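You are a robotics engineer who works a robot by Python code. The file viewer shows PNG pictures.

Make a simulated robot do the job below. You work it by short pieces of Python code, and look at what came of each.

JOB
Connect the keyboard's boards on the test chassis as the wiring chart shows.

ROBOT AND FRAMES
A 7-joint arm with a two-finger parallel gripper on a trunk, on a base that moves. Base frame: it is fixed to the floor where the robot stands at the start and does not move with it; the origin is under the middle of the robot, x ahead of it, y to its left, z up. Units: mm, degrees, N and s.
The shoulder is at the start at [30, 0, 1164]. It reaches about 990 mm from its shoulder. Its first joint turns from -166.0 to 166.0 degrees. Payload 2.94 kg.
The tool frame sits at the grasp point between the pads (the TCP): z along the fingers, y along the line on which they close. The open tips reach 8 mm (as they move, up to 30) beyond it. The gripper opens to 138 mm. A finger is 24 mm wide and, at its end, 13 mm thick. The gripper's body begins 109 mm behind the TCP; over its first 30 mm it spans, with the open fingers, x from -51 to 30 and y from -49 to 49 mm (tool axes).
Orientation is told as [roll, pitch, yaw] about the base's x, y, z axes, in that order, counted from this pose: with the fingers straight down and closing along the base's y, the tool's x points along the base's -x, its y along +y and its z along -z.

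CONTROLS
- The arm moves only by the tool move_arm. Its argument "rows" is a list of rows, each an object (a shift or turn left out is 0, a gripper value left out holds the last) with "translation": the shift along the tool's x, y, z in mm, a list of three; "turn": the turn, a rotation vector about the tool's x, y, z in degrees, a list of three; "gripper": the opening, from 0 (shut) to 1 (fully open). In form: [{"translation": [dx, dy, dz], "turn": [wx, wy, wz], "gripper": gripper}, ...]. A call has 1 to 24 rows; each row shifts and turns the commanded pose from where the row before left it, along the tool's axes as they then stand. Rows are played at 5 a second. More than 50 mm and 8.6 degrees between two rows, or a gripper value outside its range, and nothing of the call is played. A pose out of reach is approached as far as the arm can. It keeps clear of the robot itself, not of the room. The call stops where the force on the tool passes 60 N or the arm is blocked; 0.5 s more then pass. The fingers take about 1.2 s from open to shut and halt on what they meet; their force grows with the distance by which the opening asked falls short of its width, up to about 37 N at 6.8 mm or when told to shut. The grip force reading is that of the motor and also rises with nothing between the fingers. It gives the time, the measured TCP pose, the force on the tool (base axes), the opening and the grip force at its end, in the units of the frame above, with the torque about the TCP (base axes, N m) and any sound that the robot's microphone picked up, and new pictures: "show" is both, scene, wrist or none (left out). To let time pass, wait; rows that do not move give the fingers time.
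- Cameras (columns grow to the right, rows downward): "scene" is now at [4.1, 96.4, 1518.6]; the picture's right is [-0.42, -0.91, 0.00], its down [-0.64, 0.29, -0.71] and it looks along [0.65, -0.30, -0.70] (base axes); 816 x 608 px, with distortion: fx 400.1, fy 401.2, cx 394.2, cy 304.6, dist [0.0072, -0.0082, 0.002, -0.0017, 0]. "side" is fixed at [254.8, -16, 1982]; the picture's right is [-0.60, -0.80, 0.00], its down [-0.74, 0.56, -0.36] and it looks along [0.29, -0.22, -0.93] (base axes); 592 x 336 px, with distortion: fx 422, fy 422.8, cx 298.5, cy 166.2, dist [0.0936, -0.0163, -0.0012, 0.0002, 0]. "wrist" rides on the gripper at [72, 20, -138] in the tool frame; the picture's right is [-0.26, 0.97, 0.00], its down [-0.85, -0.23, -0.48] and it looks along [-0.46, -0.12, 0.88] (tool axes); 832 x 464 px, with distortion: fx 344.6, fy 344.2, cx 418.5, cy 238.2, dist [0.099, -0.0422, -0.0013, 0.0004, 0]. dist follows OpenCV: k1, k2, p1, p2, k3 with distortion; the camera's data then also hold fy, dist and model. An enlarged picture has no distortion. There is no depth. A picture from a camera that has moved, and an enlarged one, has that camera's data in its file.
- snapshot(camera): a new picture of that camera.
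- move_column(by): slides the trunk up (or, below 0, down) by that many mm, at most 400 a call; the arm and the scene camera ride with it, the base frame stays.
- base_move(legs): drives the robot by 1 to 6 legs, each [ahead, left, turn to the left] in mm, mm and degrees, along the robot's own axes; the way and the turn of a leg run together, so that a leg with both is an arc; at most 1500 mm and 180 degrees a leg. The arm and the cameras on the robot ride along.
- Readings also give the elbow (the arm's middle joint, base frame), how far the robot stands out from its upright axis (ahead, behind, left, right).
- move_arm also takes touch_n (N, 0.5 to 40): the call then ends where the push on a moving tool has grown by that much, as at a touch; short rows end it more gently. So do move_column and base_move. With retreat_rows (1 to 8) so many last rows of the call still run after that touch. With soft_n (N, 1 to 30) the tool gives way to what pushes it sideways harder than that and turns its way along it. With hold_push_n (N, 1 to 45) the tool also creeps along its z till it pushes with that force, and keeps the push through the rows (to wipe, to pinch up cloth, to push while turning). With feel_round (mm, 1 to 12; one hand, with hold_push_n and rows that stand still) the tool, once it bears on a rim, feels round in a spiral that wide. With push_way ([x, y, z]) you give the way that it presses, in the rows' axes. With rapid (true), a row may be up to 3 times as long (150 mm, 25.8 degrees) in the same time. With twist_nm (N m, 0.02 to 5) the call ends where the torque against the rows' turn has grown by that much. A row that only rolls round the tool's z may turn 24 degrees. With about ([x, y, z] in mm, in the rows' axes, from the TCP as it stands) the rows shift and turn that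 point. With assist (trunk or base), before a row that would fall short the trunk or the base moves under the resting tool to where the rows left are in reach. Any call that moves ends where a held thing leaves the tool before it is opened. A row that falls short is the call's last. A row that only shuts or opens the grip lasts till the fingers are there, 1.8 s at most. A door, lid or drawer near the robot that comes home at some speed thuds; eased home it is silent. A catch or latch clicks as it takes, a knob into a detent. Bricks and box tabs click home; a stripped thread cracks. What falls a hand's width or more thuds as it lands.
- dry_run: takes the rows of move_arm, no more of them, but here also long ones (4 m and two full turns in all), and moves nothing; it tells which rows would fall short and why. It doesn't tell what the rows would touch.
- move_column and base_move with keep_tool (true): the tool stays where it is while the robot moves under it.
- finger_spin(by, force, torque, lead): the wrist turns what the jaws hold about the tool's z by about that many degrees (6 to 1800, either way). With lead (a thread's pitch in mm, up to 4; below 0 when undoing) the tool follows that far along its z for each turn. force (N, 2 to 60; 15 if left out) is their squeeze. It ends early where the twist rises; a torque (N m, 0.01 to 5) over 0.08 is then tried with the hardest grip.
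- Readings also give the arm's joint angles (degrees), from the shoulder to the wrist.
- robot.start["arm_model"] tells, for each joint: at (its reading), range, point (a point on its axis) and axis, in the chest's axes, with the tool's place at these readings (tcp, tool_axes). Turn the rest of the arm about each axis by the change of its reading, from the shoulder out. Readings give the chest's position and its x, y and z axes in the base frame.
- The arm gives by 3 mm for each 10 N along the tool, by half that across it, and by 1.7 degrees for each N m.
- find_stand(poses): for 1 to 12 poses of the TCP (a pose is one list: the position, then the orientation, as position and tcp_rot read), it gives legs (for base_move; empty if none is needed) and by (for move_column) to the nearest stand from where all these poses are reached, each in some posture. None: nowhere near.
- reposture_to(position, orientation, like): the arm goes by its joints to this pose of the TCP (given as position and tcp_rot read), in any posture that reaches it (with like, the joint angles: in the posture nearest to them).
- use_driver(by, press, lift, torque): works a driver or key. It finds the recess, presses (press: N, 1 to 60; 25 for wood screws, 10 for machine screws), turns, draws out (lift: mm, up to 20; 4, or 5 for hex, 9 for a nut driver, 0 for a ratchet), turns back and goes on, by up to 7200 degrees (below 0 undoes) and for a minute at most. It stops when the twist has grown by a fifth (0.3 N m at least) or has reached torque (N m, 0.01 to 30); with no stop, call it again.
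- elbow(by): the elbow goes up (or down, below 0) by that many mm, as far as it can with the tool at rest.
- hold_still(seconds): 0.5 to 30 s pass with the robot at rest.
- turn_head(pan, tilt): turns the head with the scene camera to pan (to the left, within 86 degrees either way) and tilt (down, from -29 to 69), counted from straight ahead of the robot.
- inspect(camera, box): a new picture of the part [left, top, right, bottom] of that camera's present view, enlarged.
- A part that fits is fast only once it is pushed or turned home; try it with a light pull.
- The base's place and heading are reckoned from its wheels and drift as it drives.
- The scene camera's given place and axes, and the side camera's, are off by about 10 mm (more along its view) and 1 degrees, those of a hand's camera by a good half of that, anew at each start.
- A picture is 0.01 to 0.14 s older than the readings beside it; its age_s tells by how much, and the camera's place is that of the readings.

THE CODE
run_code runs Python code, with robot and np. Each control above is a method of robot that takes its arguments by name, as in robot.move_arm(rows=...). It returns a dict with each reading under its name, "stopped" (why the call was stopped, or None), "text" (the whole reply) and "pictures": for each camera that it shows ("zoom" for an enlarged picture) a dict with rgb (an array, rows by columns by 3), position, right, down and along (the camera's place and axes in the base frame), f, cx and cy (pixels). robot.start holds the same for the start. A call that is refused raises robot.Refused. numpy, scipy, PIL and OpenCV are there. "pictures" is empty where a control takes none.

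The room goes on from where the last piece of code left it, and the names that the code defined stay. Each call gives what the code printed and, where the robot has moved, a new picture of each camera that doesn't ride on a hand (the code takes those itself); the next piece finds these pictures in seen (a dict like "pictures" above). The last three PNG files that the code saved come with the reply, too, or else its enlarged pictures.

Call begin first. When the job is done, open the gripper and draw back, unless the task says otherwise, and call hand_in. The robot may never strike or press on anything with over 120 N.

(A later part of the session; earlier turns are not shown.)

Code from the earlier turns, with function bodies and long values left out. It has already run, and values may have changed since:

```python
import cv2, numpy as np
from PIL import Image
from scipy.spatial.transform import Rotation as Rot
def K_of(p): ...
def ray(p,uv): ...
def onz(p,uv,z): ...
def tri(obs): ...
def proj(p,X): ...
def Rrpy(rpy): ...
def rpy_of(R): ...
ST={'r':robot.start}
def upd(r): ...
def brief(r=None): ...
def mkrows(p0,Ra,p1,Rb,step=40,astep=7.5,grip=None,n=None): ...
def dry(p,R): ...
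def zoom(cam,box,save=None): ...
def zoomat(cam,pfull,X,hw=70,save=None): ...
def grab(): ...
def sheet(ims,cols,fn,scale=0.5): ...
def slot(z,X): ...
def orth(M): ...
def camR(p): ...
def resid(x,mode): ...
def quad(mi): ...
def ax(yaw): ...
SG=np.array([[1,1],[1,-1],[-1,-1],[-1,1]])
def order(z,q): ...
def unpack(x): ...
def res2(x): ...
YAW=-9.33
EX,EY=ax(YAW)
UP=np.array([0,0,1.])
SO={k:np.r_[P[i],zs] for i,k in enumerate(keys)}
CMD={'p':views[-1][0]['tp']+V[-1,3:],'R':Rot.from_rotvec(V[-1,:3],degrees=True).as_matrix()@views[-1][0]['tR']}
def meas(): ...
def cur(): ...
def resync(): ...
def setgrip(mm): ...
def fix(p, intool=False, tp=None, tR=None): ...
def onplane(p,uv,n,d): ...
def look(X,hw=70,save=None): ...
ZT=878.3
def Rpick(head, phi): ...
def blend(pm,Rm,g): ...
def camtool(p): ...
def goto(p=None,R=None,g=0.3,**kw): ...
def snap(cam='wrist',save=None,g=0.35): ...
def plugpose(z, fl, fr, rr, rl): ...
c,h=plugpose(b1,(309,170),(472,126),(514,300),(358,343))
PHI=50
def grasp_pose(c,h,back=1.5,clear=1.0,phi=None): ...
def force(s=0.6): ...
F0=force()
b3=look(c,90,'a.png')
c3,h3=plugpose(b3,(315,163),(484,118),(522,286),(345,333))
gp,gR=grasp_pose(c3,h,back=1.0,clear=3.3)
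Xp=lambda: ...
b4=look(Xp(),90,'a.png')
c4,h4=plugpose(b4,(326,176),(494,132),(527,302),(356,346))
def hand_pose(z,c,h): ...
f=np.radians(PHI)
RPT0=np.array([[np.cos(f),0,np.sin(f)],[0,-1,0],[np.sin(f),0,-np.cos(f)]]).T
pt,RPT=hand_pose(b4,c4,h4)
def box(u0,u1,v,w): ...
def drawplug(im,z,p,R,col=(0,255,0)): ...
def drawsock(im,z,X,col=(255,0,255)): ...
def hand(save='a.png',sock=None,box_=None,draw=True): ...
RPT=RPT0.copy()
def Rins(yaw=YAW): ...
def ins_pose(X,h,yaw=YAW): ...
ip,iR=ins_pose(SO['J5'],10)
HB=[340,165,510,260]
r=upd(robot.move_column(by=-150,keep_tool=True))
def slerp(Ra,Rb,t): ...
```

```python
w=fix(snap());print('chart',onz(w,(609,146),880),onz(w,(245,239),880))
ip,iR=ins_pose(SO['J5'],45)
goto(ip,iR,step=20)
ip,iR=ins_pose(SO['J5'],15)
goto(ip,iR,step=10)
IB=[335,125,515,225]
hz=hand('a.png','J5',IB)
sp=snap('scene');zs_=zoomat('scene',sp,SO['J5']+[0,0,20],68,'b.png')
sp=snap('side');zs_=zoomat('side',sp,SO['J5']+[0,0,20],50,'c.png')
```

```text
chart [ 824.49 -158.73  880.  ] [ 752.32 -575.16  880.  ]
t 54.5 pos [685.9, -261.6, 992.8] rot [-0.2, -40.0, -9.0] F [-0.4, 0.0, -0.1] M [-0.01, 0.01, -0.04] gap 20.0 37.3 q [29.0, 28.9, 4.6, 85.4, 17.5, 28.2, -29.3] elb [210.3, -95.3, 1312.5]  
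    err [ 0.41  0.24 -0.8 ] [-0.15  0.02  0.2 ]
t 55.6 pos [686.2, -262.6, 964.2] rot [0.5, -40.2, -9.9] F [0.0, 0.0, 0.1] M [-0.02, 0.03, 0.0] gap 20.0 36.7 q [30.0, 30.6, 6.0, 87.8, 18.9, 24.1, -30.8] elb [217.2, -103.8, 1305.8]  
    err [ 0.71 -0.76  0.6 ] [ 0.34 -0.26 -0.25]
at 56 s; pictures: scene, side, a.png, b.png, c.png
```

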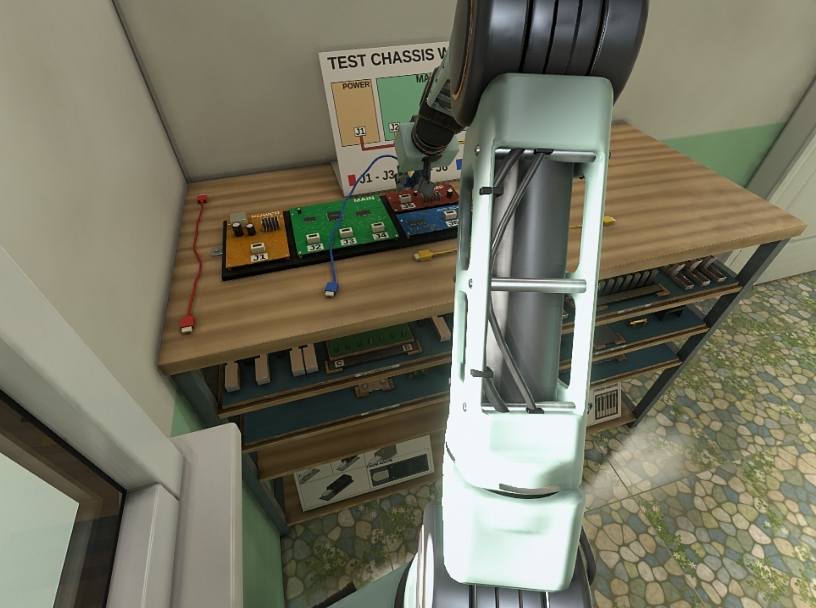

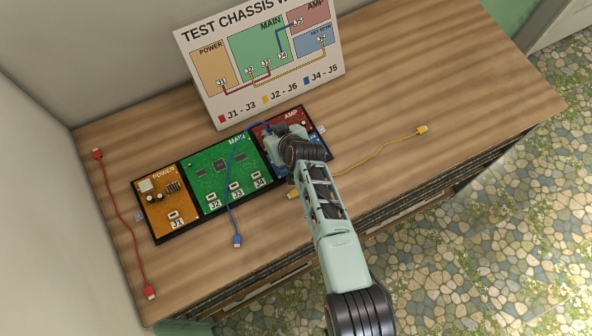

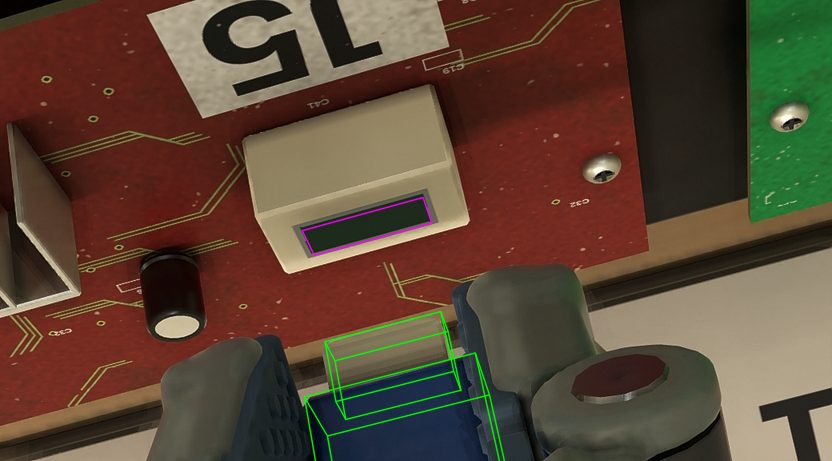

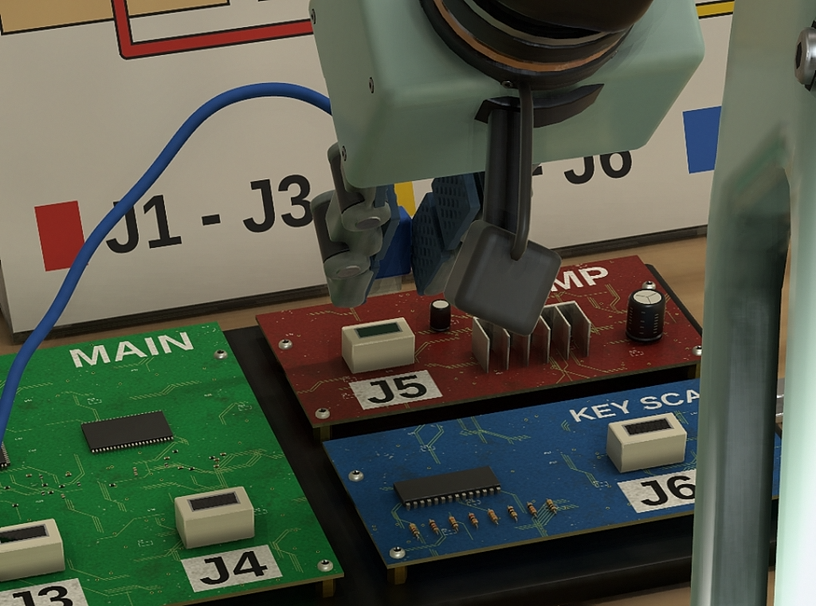

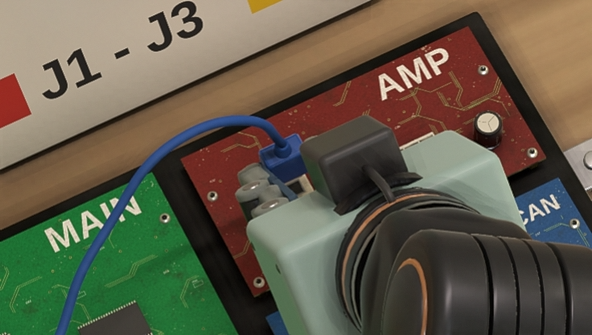

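```python
def force(s=0.5):
    r=upd(robot.hold_still(seconds=s));return np.array(r['mean force'])
def sockerr(z,k):
    zf=fix(z);b=slot(zf,SO[k])
    if b is None: print('no slot');return None
    q=quad(b[2]);W=np.array([onz(zf,u,SO[k][2]) for u in q]);d=W.mean(0)-SO[k]
    print('slot seen off by ex %.2f ey %.2f'%(d@EX,d@EY),'sides',np.linalg.norm(W-np.roll(W,1,0),axis=1));return d
d=sockerr(hz,'J5')
X=SO['J5']+0.5*d
goto(*ins_pose(X,4),g=0,step=6)
hz=hand('a.png','J5',IB);sockerr(hz,'J5')
F0=force()
def descend(X,hs,lim=6,yaw=YAW):
    for h in hs:
        goto(*ins_pose(X,h,yaw),g=0,quiet=True);txt=ST['r']['text'];F=force()-F0;txt+=ST['r']['text']
        snd=[l for l in txt.split('\n') if 'sound' in l or 'hear' in l or 'click' in l]
        print('h',h,'F(ex,ey,z) %.1f %.1f %.1f'%(F@EX,F@EY,F[2]),'z',ST['r']['position'][2],'M',ST['r']['moment'],snd)
        if F[2]>lim: break
    return h
descend(X,[2,1,0,-1,-2,-3,-4],4)
hz=hand('b.png','J5',IB)
```

```text
no slot
Traceback (most recent call last):
  File "code20", line 10, in <module>
    X=SO['J5']+0.5*d
               ~~~^~
TypeError: unsupported operand type(s) for *: 'float' and 'NoneType'
at 56 s; pictures: none, as the robot has not moved
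```

```python
def sockerr(z,k):
    zf=fix(z);uv=proj(zf,SO[k])[0];g=cv2.GaussianBlur(z['rgb'],(0,0),1.0).astype(float).mean(2)
    u,v=uv.astype(int);base=np.median(g[v-3:v+4,u-8:u+9])
    n,lab=cv2.connectedComponents((g<base+18).astype(np.uint8));mi=(lab==lab[v,u]).astype(np.uint8)
    if lab[v,u]==0 or not 800<mi.sum()<12000: print('no slot',mi.sum());return np.zeros(3)
    q=quad(mi);W=np.array([onz(zf,u,SO[k][2]) for u in q]);d=W.mean(0)-SO[k]
    print('slot seen off by ex %.2f ey %.2f'%(d@EX,d@EY),'sides',np.linalg.norm(W-np.roll(W,1,0),axis=1));return d
d=sockerr(hz,'J5')
X=SO['J5']+0.5*d
goto(*ins_pose(X,4),g=0,step=6)
hz=hand('a.png','J5',IB);sockerr(hz,'J5')
F0=force()
def descend(X,hs,lim=6,yaw=YAW):
    for h in hs:
        goto(*ins_pose(X,h,yaw),g=0,quiet=True);txt=ST['r']['text'];F=force()-F0;txt+=ST['r']['text']
        snd=[l for l in txt.split('\n') if 'sound' in l or 'hear' in l or 'click' in l]
        print('h',h,'F(ex,ey,z) %.1f %.1f %.1f'%(F@EX,F@EY,F[2]),'z',ST['r']['position'][2],'M',ST['r']['moment'],snd)
        if F[2]>lim: break
    return h
descend(X,[2,1,0,-1,-2,-3,-4],4)
hz=hand('b.png','J5',IB)
```

```text
slot seen off by ex -0.65 ey -0.04 sides [15.11  5.86 15.12  5.88]
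t 56.9 pos [685.2, -261.8, 952.3] rot [-0.3, -39.9, -9.2] F [-0.2, 0.2, -0.7] M [0.01, 0.0, -0.01] gap 20.0 36.6 q [30.5, 31.3, 6.6, 88.7, 18.9, 22.5, -31.9] elb [219.5, -108.5, 1303.2]  
    err [ 0.03  0.01 -0.3 ] [-0.21  0.14 -0.06]
slot seen off by ex -0.64 ey 0.18 sides [15.21  6.01 15.1   5.99]
h 2 F(ex,ey,z) 0.3 -0.3 -0.3 z 949.6 M [0.03, 0.01, 0.02] []
h 1 F(ex,ey,z) 0.1 -0.4 0.3 z 949.0 M [0.0, 0.01, -0.03] []
h 0 F(ex,ey,z) 0.3 -0.1 -0.6 z 948.1 M [-0.01, 0.0, 0.02] []
h -1 F(ex,ey,z) 0.5 -0.5 -0.1 z 946.9 M [0.0, -0.02, -0.02] []
h -2 F(ex,ey,z) 2.4 -0.3 1.6 z 946.4 M [-0.03, -0.13, -0.04] []
h -3 F(ex,ey,z) 3.1 -0.4 2.0 z 946.4 M [-0.08, -0.11, 0.0] []
h -4 F(ex,ey,z) 2.7 -0.3 3.2 z 945.3 M [0.0, -0.13, -0.02] []
at 64 s; pictures: scene, side, a.png, b.png
```

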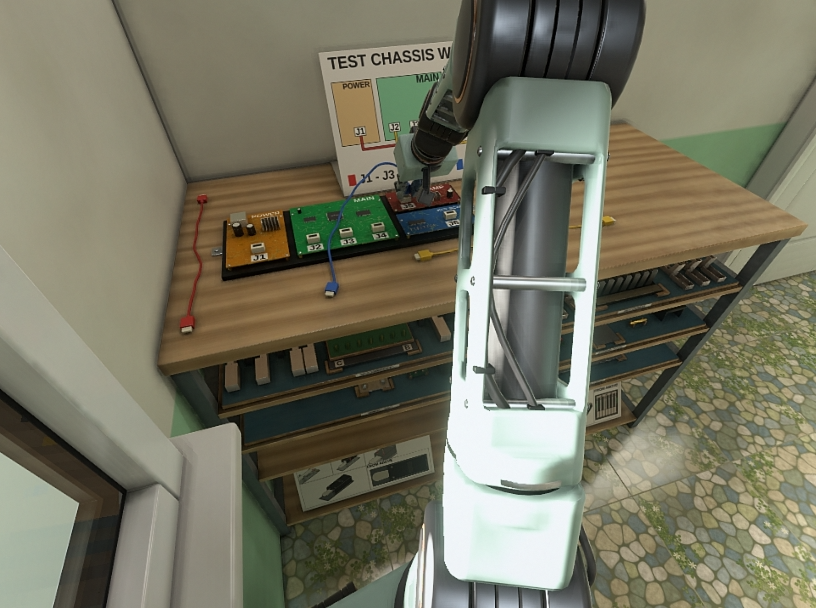

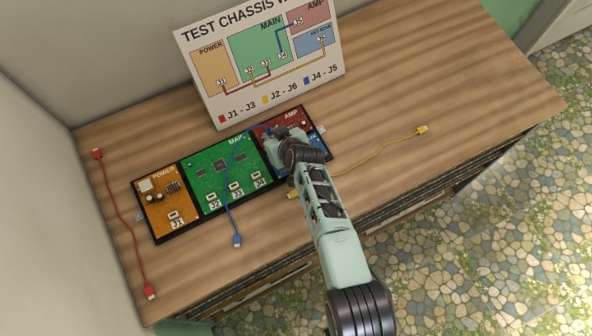

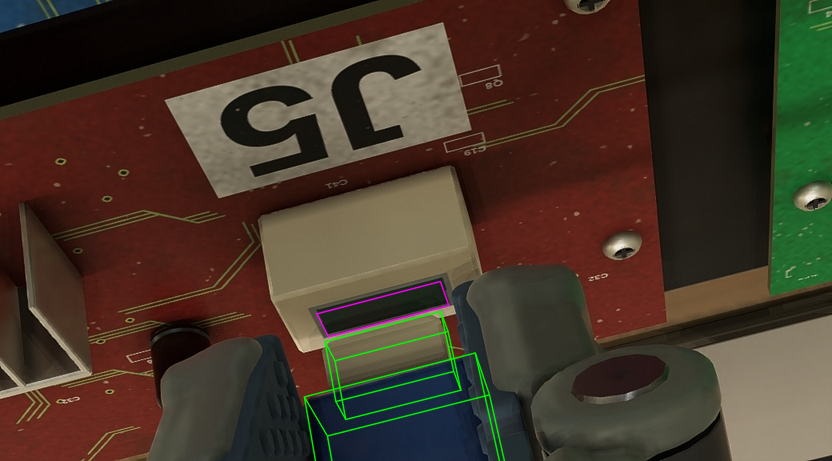

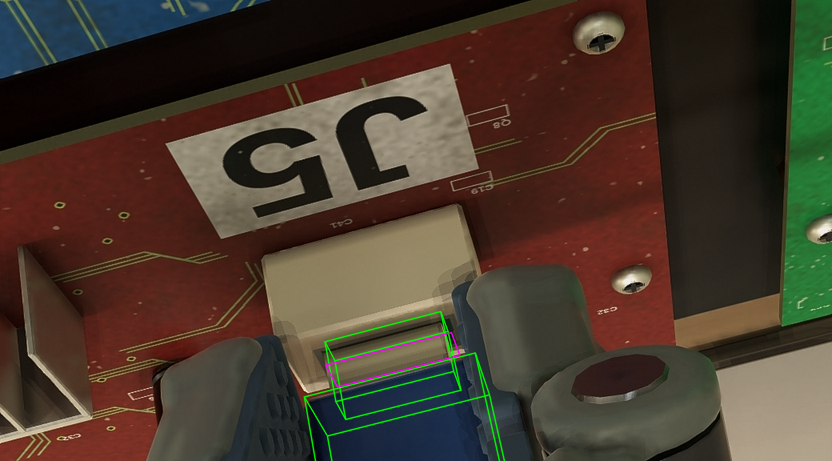

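```python
X=X+1.0*EX
h=descend(X,[-4,-5,-6,-7,-8,-9,-10,-11,-12],10)
hz=hand('b.png',None,IB,draw=False);print(ST['r']['text'])
```

```text
h -4 F(ex,ey,z) 0.8 -0.4 3.7 z 945.1 M [-0.03, -0.09, 0.0] []
h -5 F(ex,ey,z) 0.3 0.3 4.8 z 944.8 M [-0.03, -0.13, 0.03] []
h -6 F(ex,ey,z) 0.2 0.3 6.6 z 944.5 M [-0.02, -0.14, 0.02] []
h -7 F(ex,ey,z) 0.0 0.4 6.3 z 944.5 M [-0.01, -0.18, 0.04] []
h -8 F(ex,ey,z) 0.1 0.5 7.8 z 944.2 M [-0.01, -0.2, 0.02] []
h -9 F(ex,ey,z) 0.5 0.4 8.0 z 943.9 M [0.0, -0.16, 0.01] []
h -10 F(ex,ey,z) 0.3 0.5 8.8 z 943.6 M [0.0, -0.23, 0.01] []
h -11 F(ex,ey,z) 0.2 0.5 10.2 z 943.7 M [-0.02, -0.23, 0.05] []
time_s: 71.2
position: [686.3, -261.5, 943.7]
tcp_rot: [0.0, -40.7, -9.2]
force: [-1.4, 0.5, 10.4]
mean force: [0.18, 0.64, 10.1]
moment: [-0.02, -0.23, 0.05]
finger_gap: 20.0
finger_force: 36.5
joint angles: [31.3, 32.1, 7.7, 89.5, 19.6, 20.5, -32.9]
elbow: [221.2, -111.2, 1302.3]
trunk travel left (down, up): [-235.0, 219.0]
robot x, y, heading: [0.2, -1.9, -0.0]
stands out: [717.0, 283.0, 283.0, 300.0]
chest position: [-1.1, 1.3, 1015.6]
chest axes: [[1.0, 0.0, 0.0012], [0.0, 1.0, -0.0005], [-0.0012, 0.0005, 1.0]]
head pan, tilt: [-24.7, 44.5]
at 71 s; pictures: scene, side, b.png
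```

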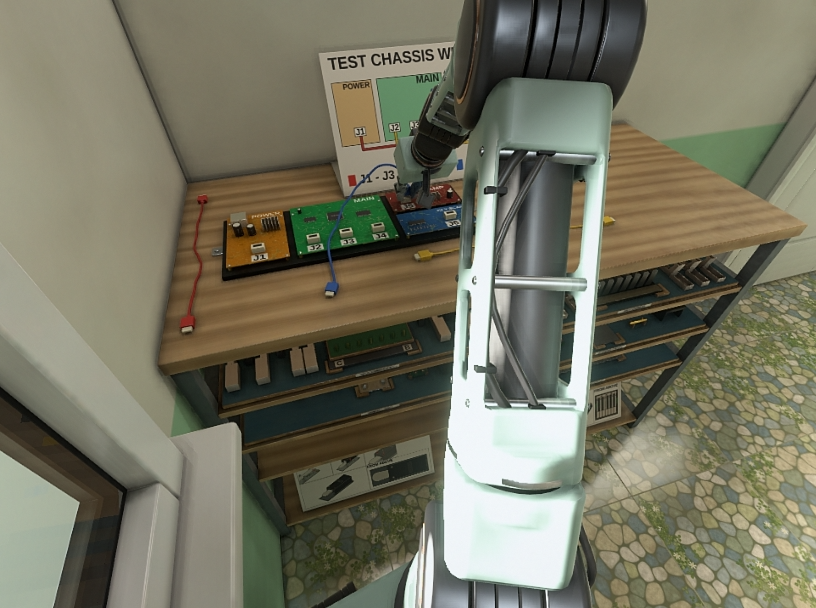

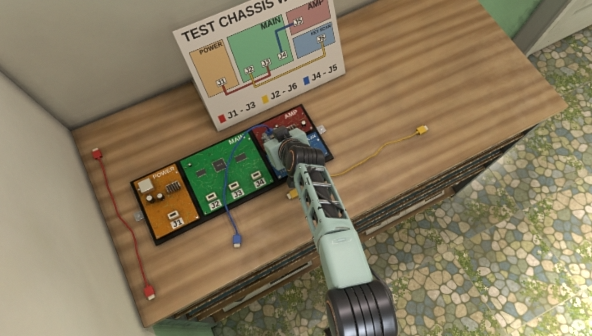

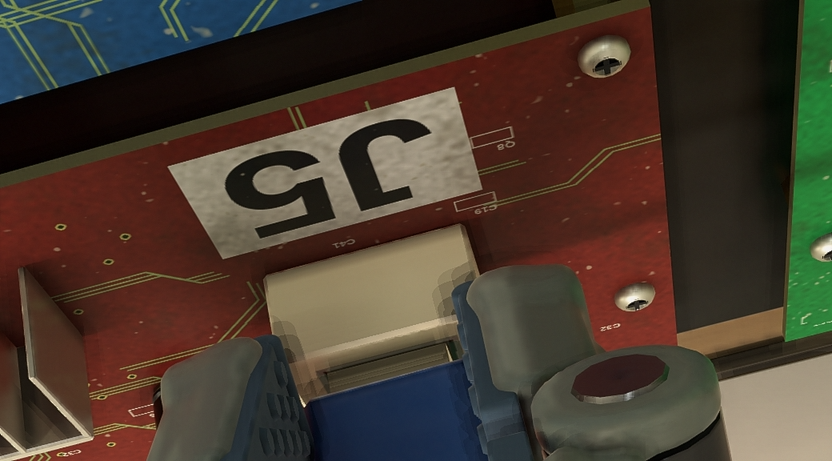

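```python
h=descend(X,[-12.5,-14,-15.5,-17,-18.5,-20,-21.5,-23],17)
hz=hand('b.png',None,IB,draw=False);print(ST['r']['text'])
```

```text
h -12.5 F(ex,ey,z) 0.0 0.4 9.6 z 938.7 M [0.05, -0.21, 0.01] ['heard: snaptime_s: 72.2']
h -14 F(ex,ey,z) -0.2 0.1 10.6 z 938.7 M [0.05, -0.22, 0.02] []
h -15.5 F(ex,ey,z) -0.8 0.2 13.1 z 938.6 M [0.02, -0.26, 0.0] []
h -17 F(ex,ey,z) -1.1 0.3 14.7 z 938.5 M [0.05, -0.26, 0.0] []
RESYNC [ 0.14 -0.33  8.4 ] [-0.15 -0.89  0.03]

h -18.5 F(ex,ey,z) -1.8 0.9 16.8 z 938.5 M [0.02, -0.25, 0.02] []
RESYNC [ 0.04 -0.23  9.6 ] [-0.43 -1.25 -0.07]

h -20 F(ex,ey,z) -2.4 0.7 29.8 z 938.2 M [0.03, -0.49, 0.04] []
time_s: 76.6
position: [686.2, -262.2, 938.2]
tcp_rot: [-0.3, -41.3, -9.2]
force: [-1.6, 1.7, 30.8]
mean force: [-2.33, 1.32, 29.73]
moment: [0.03, -0.49, 0.04]
finger_gap: 20.0
finger_force: 36.2
joint angles: [31.8, 32.7, 8.4, 90.0, 19.8, 19.0, -33.5]
elbow: [221.4, -113.8, 1301.6]
trunk travel left (down, up): [-235.0, 219.0]
robot x, y, heading: [0.2, -1.9, -0.0]
stands out: [718.0, 283.0, 283.0, 299.0]
chest position: [-2.5, 0.7, 1015.5]
chest axes: [[1.0, 0.0, 0.0037], [0.0, 1.0, -0.0015], [-0.0037, 0.0015, 1.0]]
head pan, tilt: [-24.7, 44.5]
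at 77 s; pictures: scene, side, b.png
```

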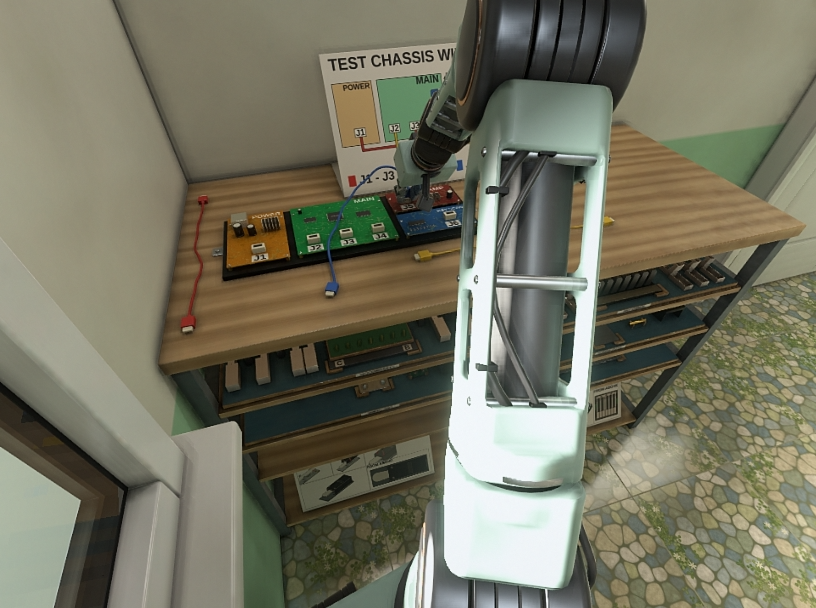

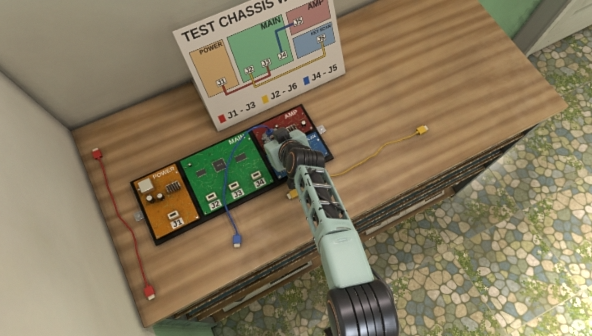

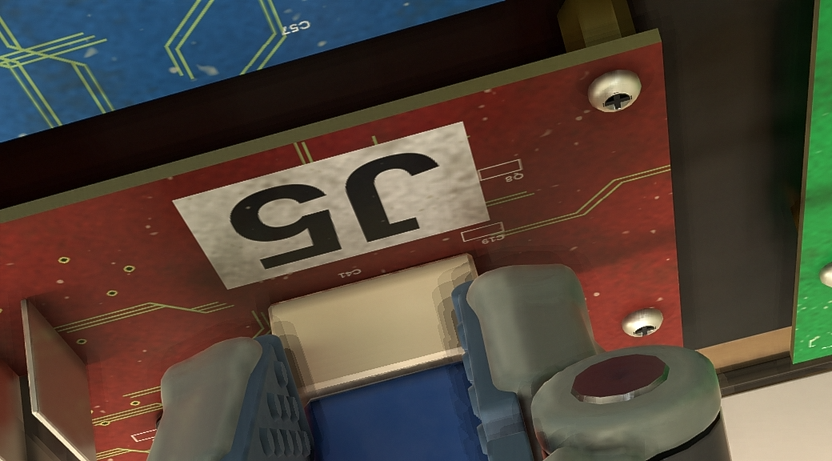

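```python
def shift(d,**kw):
    p,R=cur();d=np.array(d,float)
    r=upd(robot.move_arm(rows=mkrows(p,R,p+d,R,step=kw.pop('step',10)),**kw));CMD['p']=p+d
    if r['stopped']: print('STOPPED',r['stopped'])
    return r
def heard(t): return [l for l in t.split('\n') if l.startswith('heard')]
CMD['p'],CMD['R']=ins_pose(X,-28.4)
for d in [8,5,3,1.5,1.5,1.5]:
    r=shift([0,0,d]);F=force();print(cur()[0],F,ST['r']['position'],heard(r['text']))
    if F[2]<-1.5: break
```

```text
[ 686.16 -261.97  928.2 ] [ 0.89  0.45 19.86] [686.5, -262.3, 938.5] []
[ 686.16 -261.97  933.2 ] [ 1.96 -0.17 12.47] [686.8, -262.3, 938.7] []
[ 686.16 -261.97  936.2 ] [ 1.54 -0.3   8.48] [687.0, -262.4, 938.9] []
[ 686.16 -261.97  937.7 ] [ 2.02 -0.83  7.21] [687.0, -262.0, 939.4] []
[ 686.16 -261.97  939.2 ] [ 2.26 -0.84  6.19] [687.0, -262.1, 939.5] []
[ 686.16 -261.97  940.7 ] [ 2.73 -0.69  3.06] [687.1, -262.1, 939.5] []
at 82 s; pictures: scene, side
```

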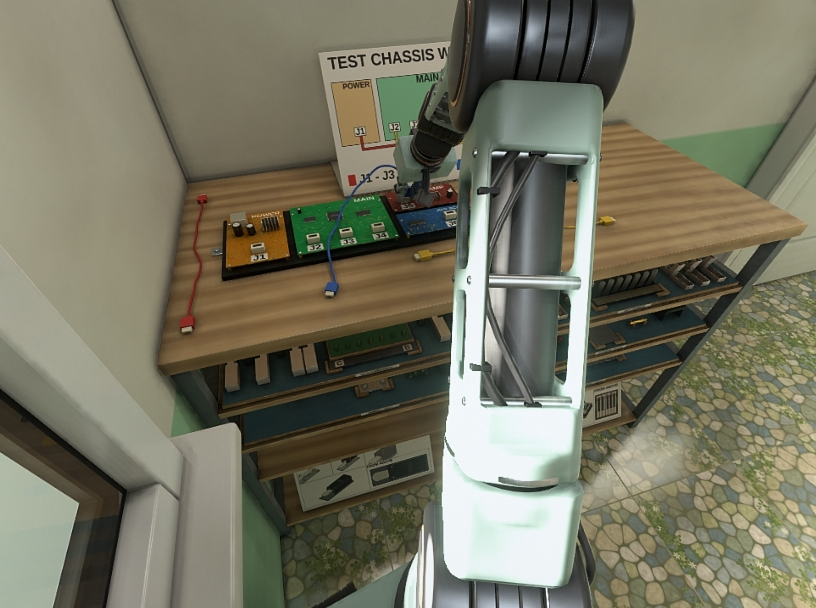

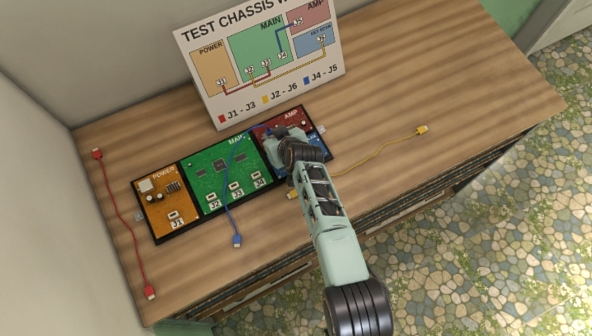

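```python
for d in [1.5,1,1,1,1]:
    r=shift([0,0,d]+0.2*EX);F=force();print(cur()[0],F,ST['r']['position'],heard(r['text']))
    if F[2]<-1.5: break
shift([0,0,-1.5])
setgrip(32)
hand('a.png',None,IB,draw=False)
resync();p,R=cur()
goto(p-45*R[:,2]+[0,0,5],step=12)
look(SO['J5']+[0,0,10],80,'b.png');snap('wrist','w.png');
```

```text
[ 686.35 -262.    942.2 ] [1.09 0.25 2.37] [687.2, -262.1, 939.6] []
[ 686.55 -262.03  943.2 ] [0.94 0.12 0.91] [687.3, -262.2, 939.7] []
[ 686.75 -262.07  944.2 ] [-0.19  0.08 -3.87] [687.5, -262.2, 939.8] []
t 87.1 pos [687.2, -262.1, 939.1] rot [0.2, -38.5, -9.5] F [-1.1, 0.2, 0.7] M [-0.05, 0.0, -0.01] gap 32.0 0.1 q [29.6, 33.0, 5.7, 87.4, 18.2, 23.7, -30.8] elb [227.6, -106.4, 1300.5]  
t 88.5 pos [658.4, -257.8, 979.9] rot [0.2, -38.5, -9.6] F [0.5, -0.2, 0.0] M [-0.01, 0.0, 0.0] gap 32.0 0.3 q [30.9, 26.2, 5.8, 91.3, 18.4, 26.7, -30.9] elb [193.2, -96.5, 1323.9]  
    err [-1.15 -0.17  0.58] [-0.   0.  -0.1]
at 88 s; pictures: scene, side, a.png, b.png, w.png
```

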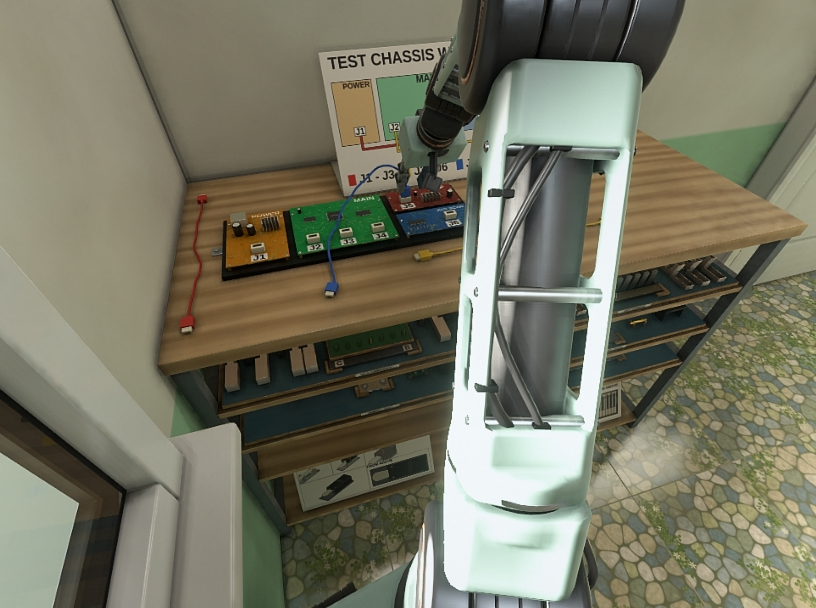

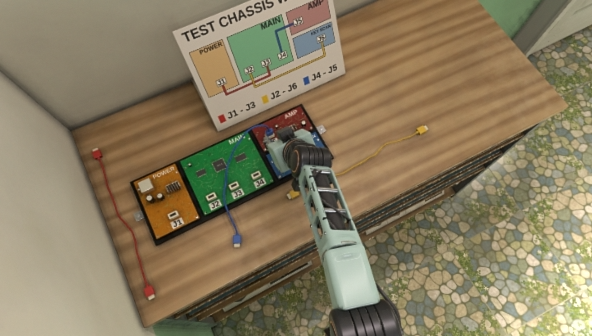

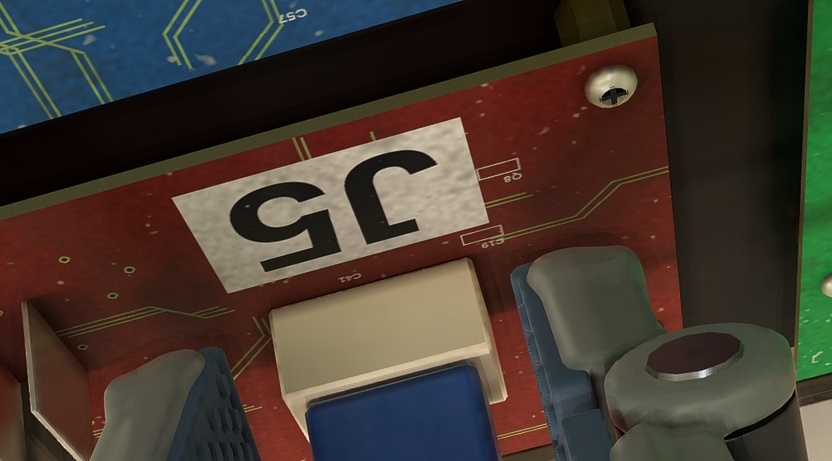

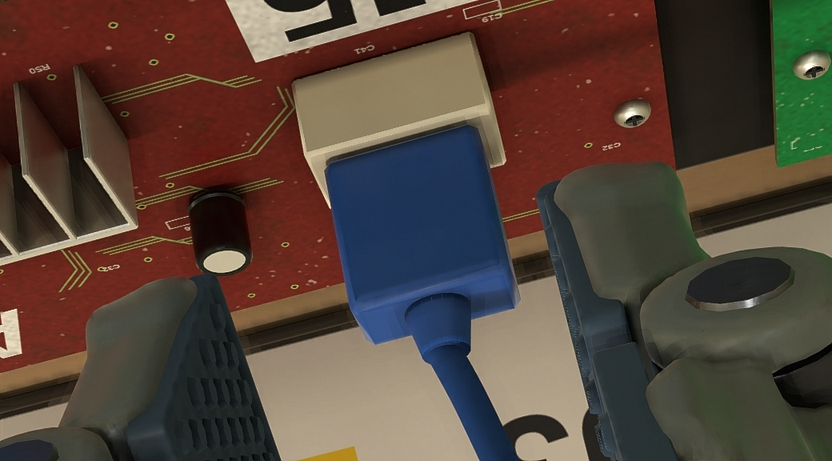

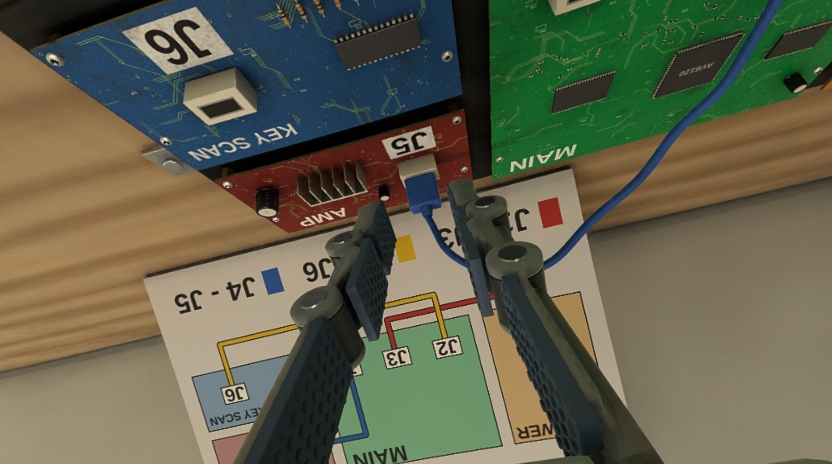

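```python
B=onz(seen['side'],(237,241),887);a_=onz(seen['side'],(236,247),884)-onz(seen['side'],(239,234),884);print(B,np.degrees(np.arctan2(a_[1],a_[0])))
goto([570,-230,1040],[0,-20,-10],grip=40/138)
goto(B+[10,-15,110],Rpick(140,15))
b1=look(B,70,'a.png');snap('wrist','w.png');
```

```text
[524.86 -19.98 887.  ] 133.04974755456863
t 89.5 pos [569.3, -228.7, 1039.4] rot [-0.1, -20.3, -10.2] F [0.2, -0.4, 0.8] M [0.04, 0.02, 0.05] gap 40.2 0.1 q [24.1, 18.4, -1.7, 85.4, 6.8, 56.7, -18.1] elb [163.1, -58.0, 1345.8]  
    err [-0.7  1.3 -0.6] [-0.15 -0.28 -0.23]
t 91.4 pos [534.3, -34.1, 996.5] rot [-0.3, 14.9, -39.9] F [0.5, 0.3, 0.5] M [-0.04, 0.0, 0.01] gap 40.2 0.2 q [6.5, 31.3, -2.4, 71.7, 8.7, 90.0, 30.2] elb [246.1, -25.1, 1305.7]  
    err [-0.56  0.88 -0.5 ] [-0.29  0.11  0.18]
at 91 s; pictures: scene, side, a.png, w.png
```

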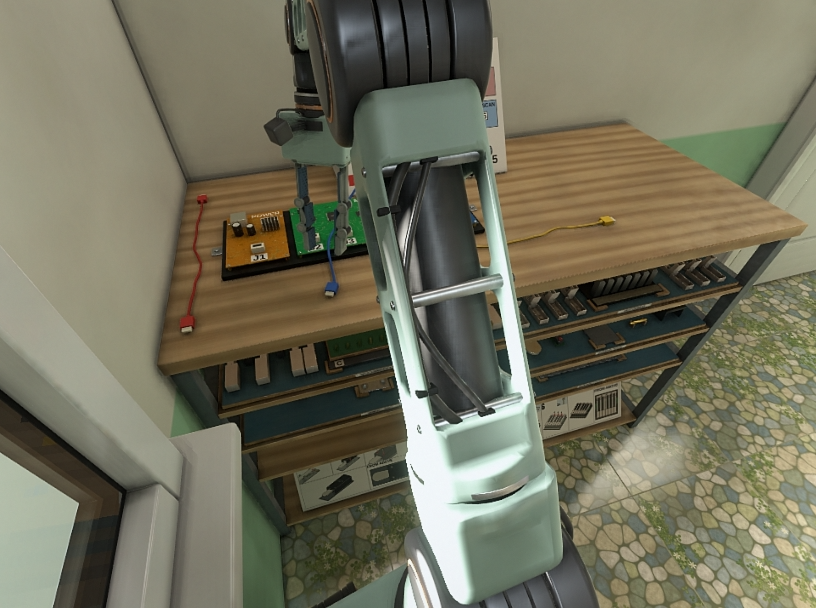

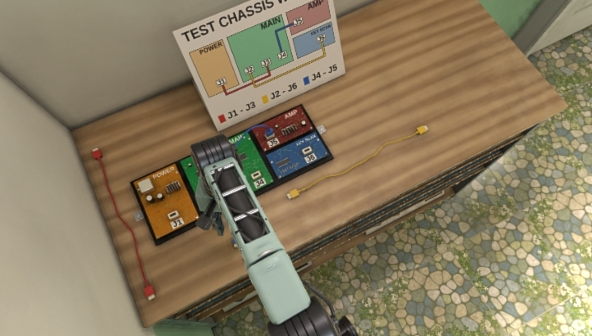

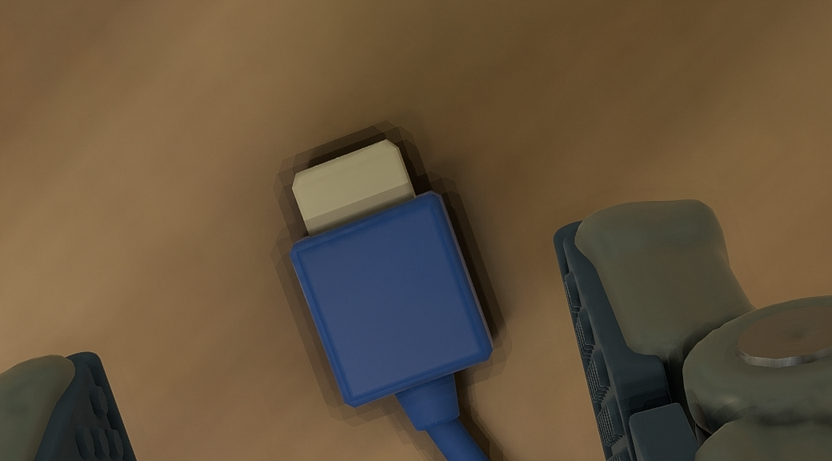

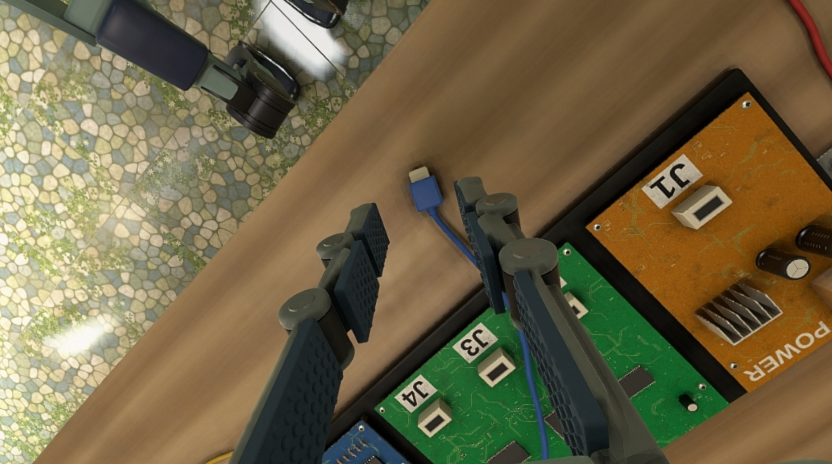

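```python
c,h=plugpose(b1,(289,246),(437,191),(493,358),(350,410))
gp,gR=grasp_pose(c,h,back=1.0,clear=3.3);print(gp,rpy_of(gR))
print(dry(gp+[0,0,35],gR));print(dry(gp,gR))
```

```text
centre [527.44 -29.28 888.9 ] len 22.147755184601557 wid 19.644162992145613 head 144.93500343641054 145.61959159976615
[539.56 -37.67 908.79] [  0.    50.   -34.72]
would fall short: row 10, 11, 12 (row 10: joint 6 at its end (1 is at the shoulder); short by 4.0 mm and 3.0 degrees; the last pose is in reach with the trunk moved by 150.0 mm; with assist the robot looks for a place from which the rows are in reach)
would fall short: row 10, 11, 12 (row 10: joint 6 at its end (1 is at the shoulder); short by 4.0 mm and 2.0 degrees; the last pose is in reach with the trunk moved by 100.0 mm; with assist the robot looks for a place from which the rows are in reach)
at 91 s; pictures: scene, side
```

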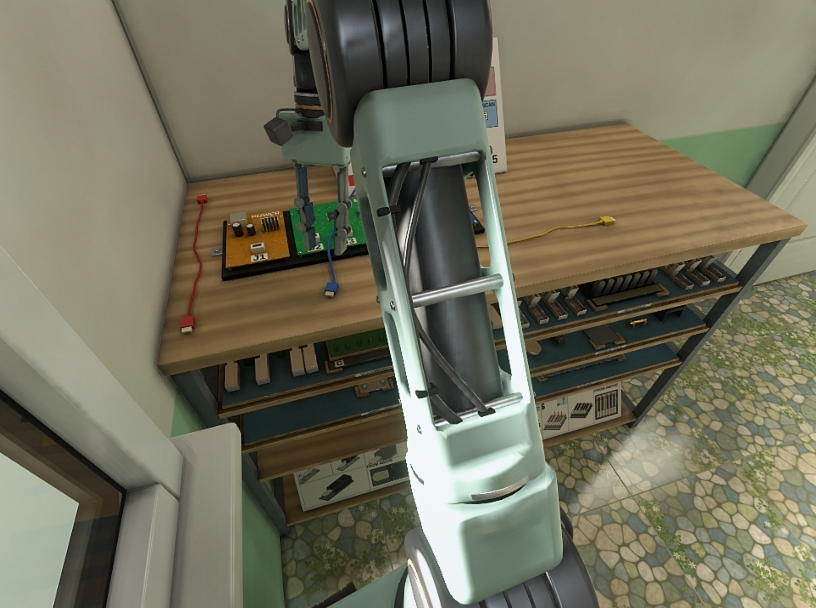

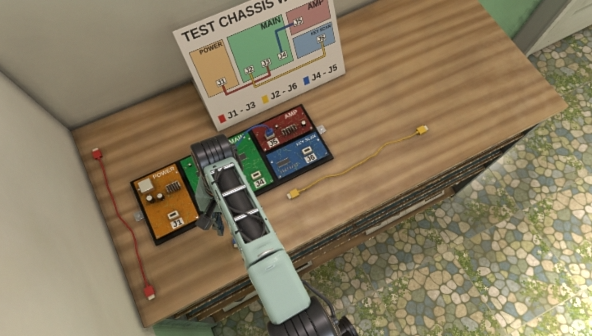

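```python
def column(by):
    r=upd(robot.move_column(by=by,keep_tool=True));brief(r);resync();ST['fresh']=True
column(190)
t=dry(gp+[0,0,35],gR);print(t)
if t.startswith('every'):
    goto(gp+[0,0,35],gR,astep=6)
    b2=look(c,90,'a.png');snap('wrist','w.png');
```

```text
t 94.8 pos [535.6, -36.1, 997.4] rot [0.0, 15.0, -39.9] F [-0.6, -0.8, -0.3] M [-0.01, 0.0, 0.0] gap 40.2 0.0 q [7.3, 42.4, -1.3, 85.7, 9.6, 65.1, 26.5] elb [293.6, -36.1, 1446.7]  
every row is in reach
t 96.4 pos [540.7, -36.3, 942.4] rot [0.0, 50.2, -34.5] F [0.6, 0.3, 0.6] M [-0.02, -0.02, 0.03] gap 40.2 0.2 q [13.9, 82.8, 4.2, 29.1, 14.6, 114.7, 23.4] elb [381.3, -82.2, 1214.9]  
    err [ 1.14  1.37 -1.39] [0.11 0.16 0.22]
at 96 s; pictures: scene, side, a.png, w.png
```

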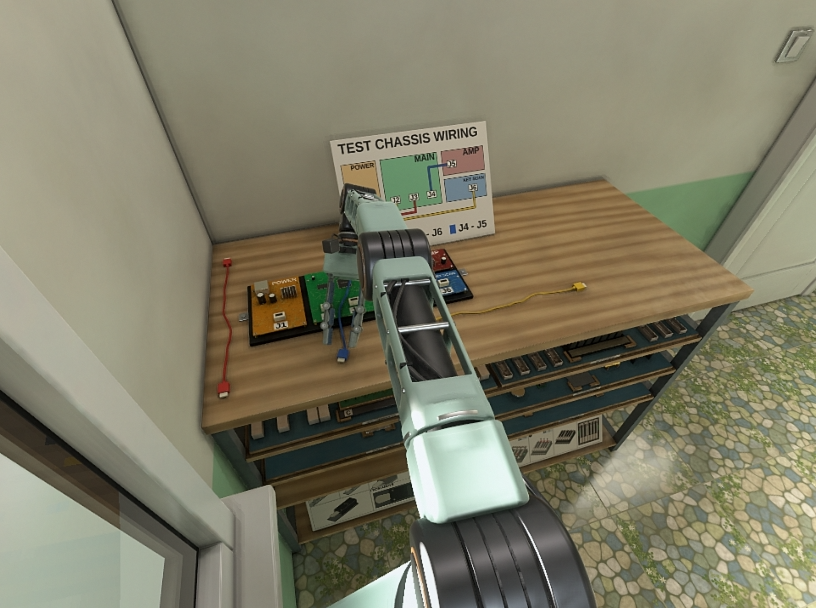

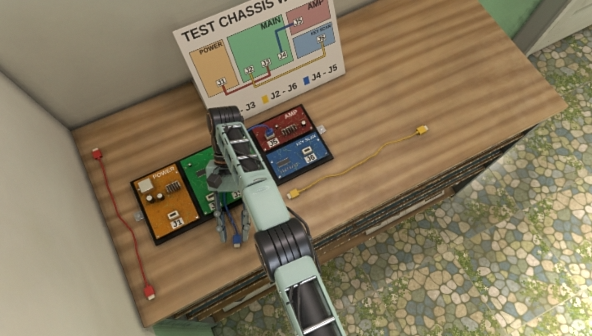

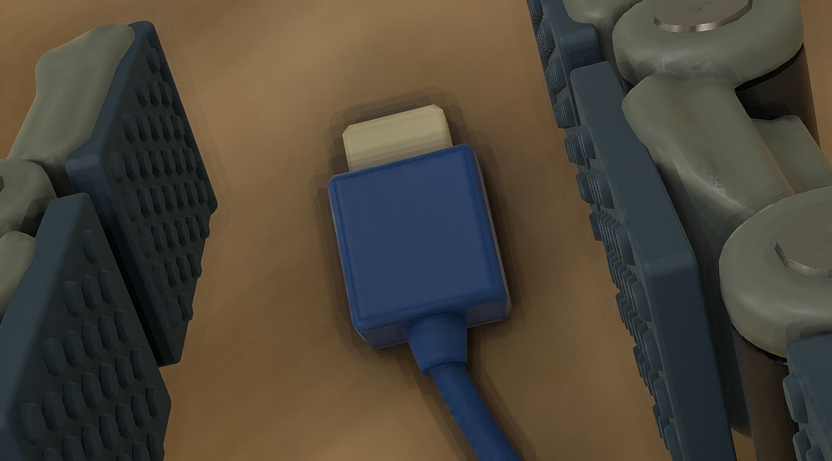

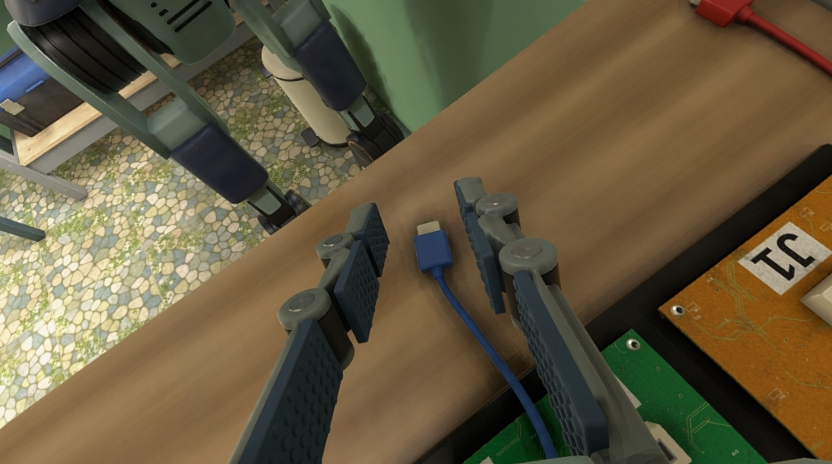

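```python
c2,h2=plugpose(b2,(328,180),(471,144),(506,292),(358,331))
c=0.3*c+0.7*c2;h=(h+h2)/2
def touchdown(c,h,phi=None):
    gp,gR=grasp_pose(c,h,back=1.0,clear=3.3,phi=phi)
    goto(gp+[0,0,5],gR,grip=32/138,step=12)
    F0=force(0.8);print('F0',F0)
    for dz in [2.5,1.5,0.5,-0.5,-1.5,-2.5,-3.5]:
        goto(gp+[0,0,dz],gR,quiet=True,g=0);F=force()-F0;print(dz,F,ST['r']['position'])
        if F[2]>1.0: break
    up=dz+max(F[2],0)/1.5+0.5
    goto(gp+[0,0,up],gR,g=0);print(force()-F0)
    return gp+[0,0,up],gR
gp,gR=touchdown(c,h)
ST['fresh']=False
hz=hand('a.png')
```

```text
centre [527.38 -30.01 888.9 ] len 21.415096118201426 wid 19.732750940529904 head 146.05622901274356 146.3960505884066
t 97.5 pos [538.7, -36.9, 914.5] rot [0.0, 50.1, -34.6] F [-0.5, -0.7, -0.5] M [0.01, 0.0, 0.02] gap 31.4 0.1 q [13.8, 87.1, 4.1, 25.2, 14.4, 114.4, 23.0] elb [380.4, -81.0, 1189.0]  
    err [-0.88  1.18  0.71] [ 0.06  0.08 -0.35]
F0 [-0.11 -0.08  0.04]
2.5 [ 0.48  0.08 -0.01] [539.5, -37.4, 910.7]
1.5 [-0.29  0.27  0.31] [539.5, -38.1, 909.3]
0.5 [ 0.16 -0.2  -0.23] [540.2, -37.1, 909.0]
-0.5 [0.22 0.17 0.85] [539.9, -38.3, 908.7]
-1.5 [0.16 0.31 2.57] [539.9, -38.3, 908.7]
t 103.8 pos [539.5, -38.6, 908.3] rot [0.0, 50.1, -34.5] F [-0.6, -0.5, -0.3] M [0.0, 0.02, 0.02] gap 31.9 0.0 q [13.7, 88.5, 4.2, 23.0, 14.5, 115.1, 23.3] elb [378.6, -84.7, 1179.5]  
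    err [-0.08 -0.52 -1.2 ] [ 0.06  0.08 -0.25]
[ 0.17  0.02 -0.46]
at 104 s; pictures: scene, side, a.png
```

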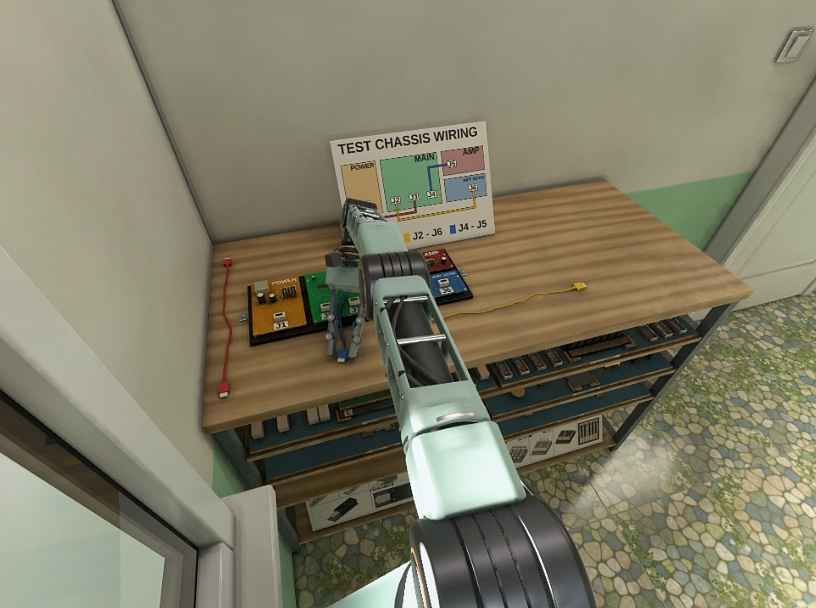

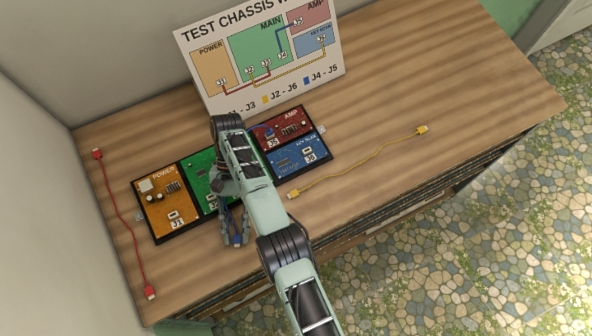

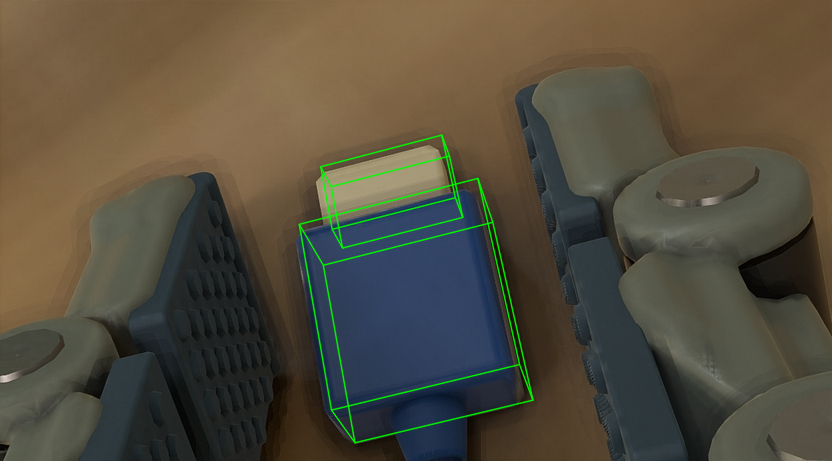

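```python
a,_=ax(h)
shift(-0.9*a-0.5*gR[:,1])
setgrip(22);setgrip(0)
hz=hand('a.png')
p,R=cur();goto(p+[0,0,35],R,step=10)
hz=hand('b.png')
```

```text
t 105.4 pos [539.5, -38.3, 909.9] rot [0.0, 50.0, -34.6] F [-0.6, -0.4, -0.5] M [0.01, 0.02, 0.04] gap 22.2 0.3 q [13.8, 88.9, 4.2, 22.1, 14.5, 115.6, 23.3] elb [380.0, -81.8, 1178.3]  
t 106.4 pos [539.5, -38.2, 909.8] rot [0.0, 50.0, -34.6] F [0.0, 0.7, 0.0] M [0.0, -0.01, 0.0] gap 20.1 36.4 q [13.8, 88.9, 4.2, 22.1, 14.5, 115.6, 23.3] elb [380.0, -81.8, 1178.3]  
t 107.6 pos [538.8, -39.1, 943.7] rot [0.1, 50.0, -34.6] F [0.6, -0.1, 0.3] M [-0.03, -0.02, -0.01] gap 20.1 36.2 q [14.0, 82.4, 4.2, 29.5, 14.5, 114.5, 23.3] elb [380.4, -83.9, 1219.1]  
    err [-1.24 -0.1  -0.8 ] [ 0.05 -0.04 -0.43]
at 108 s; pictures: scene, side, a.png, b.png
```

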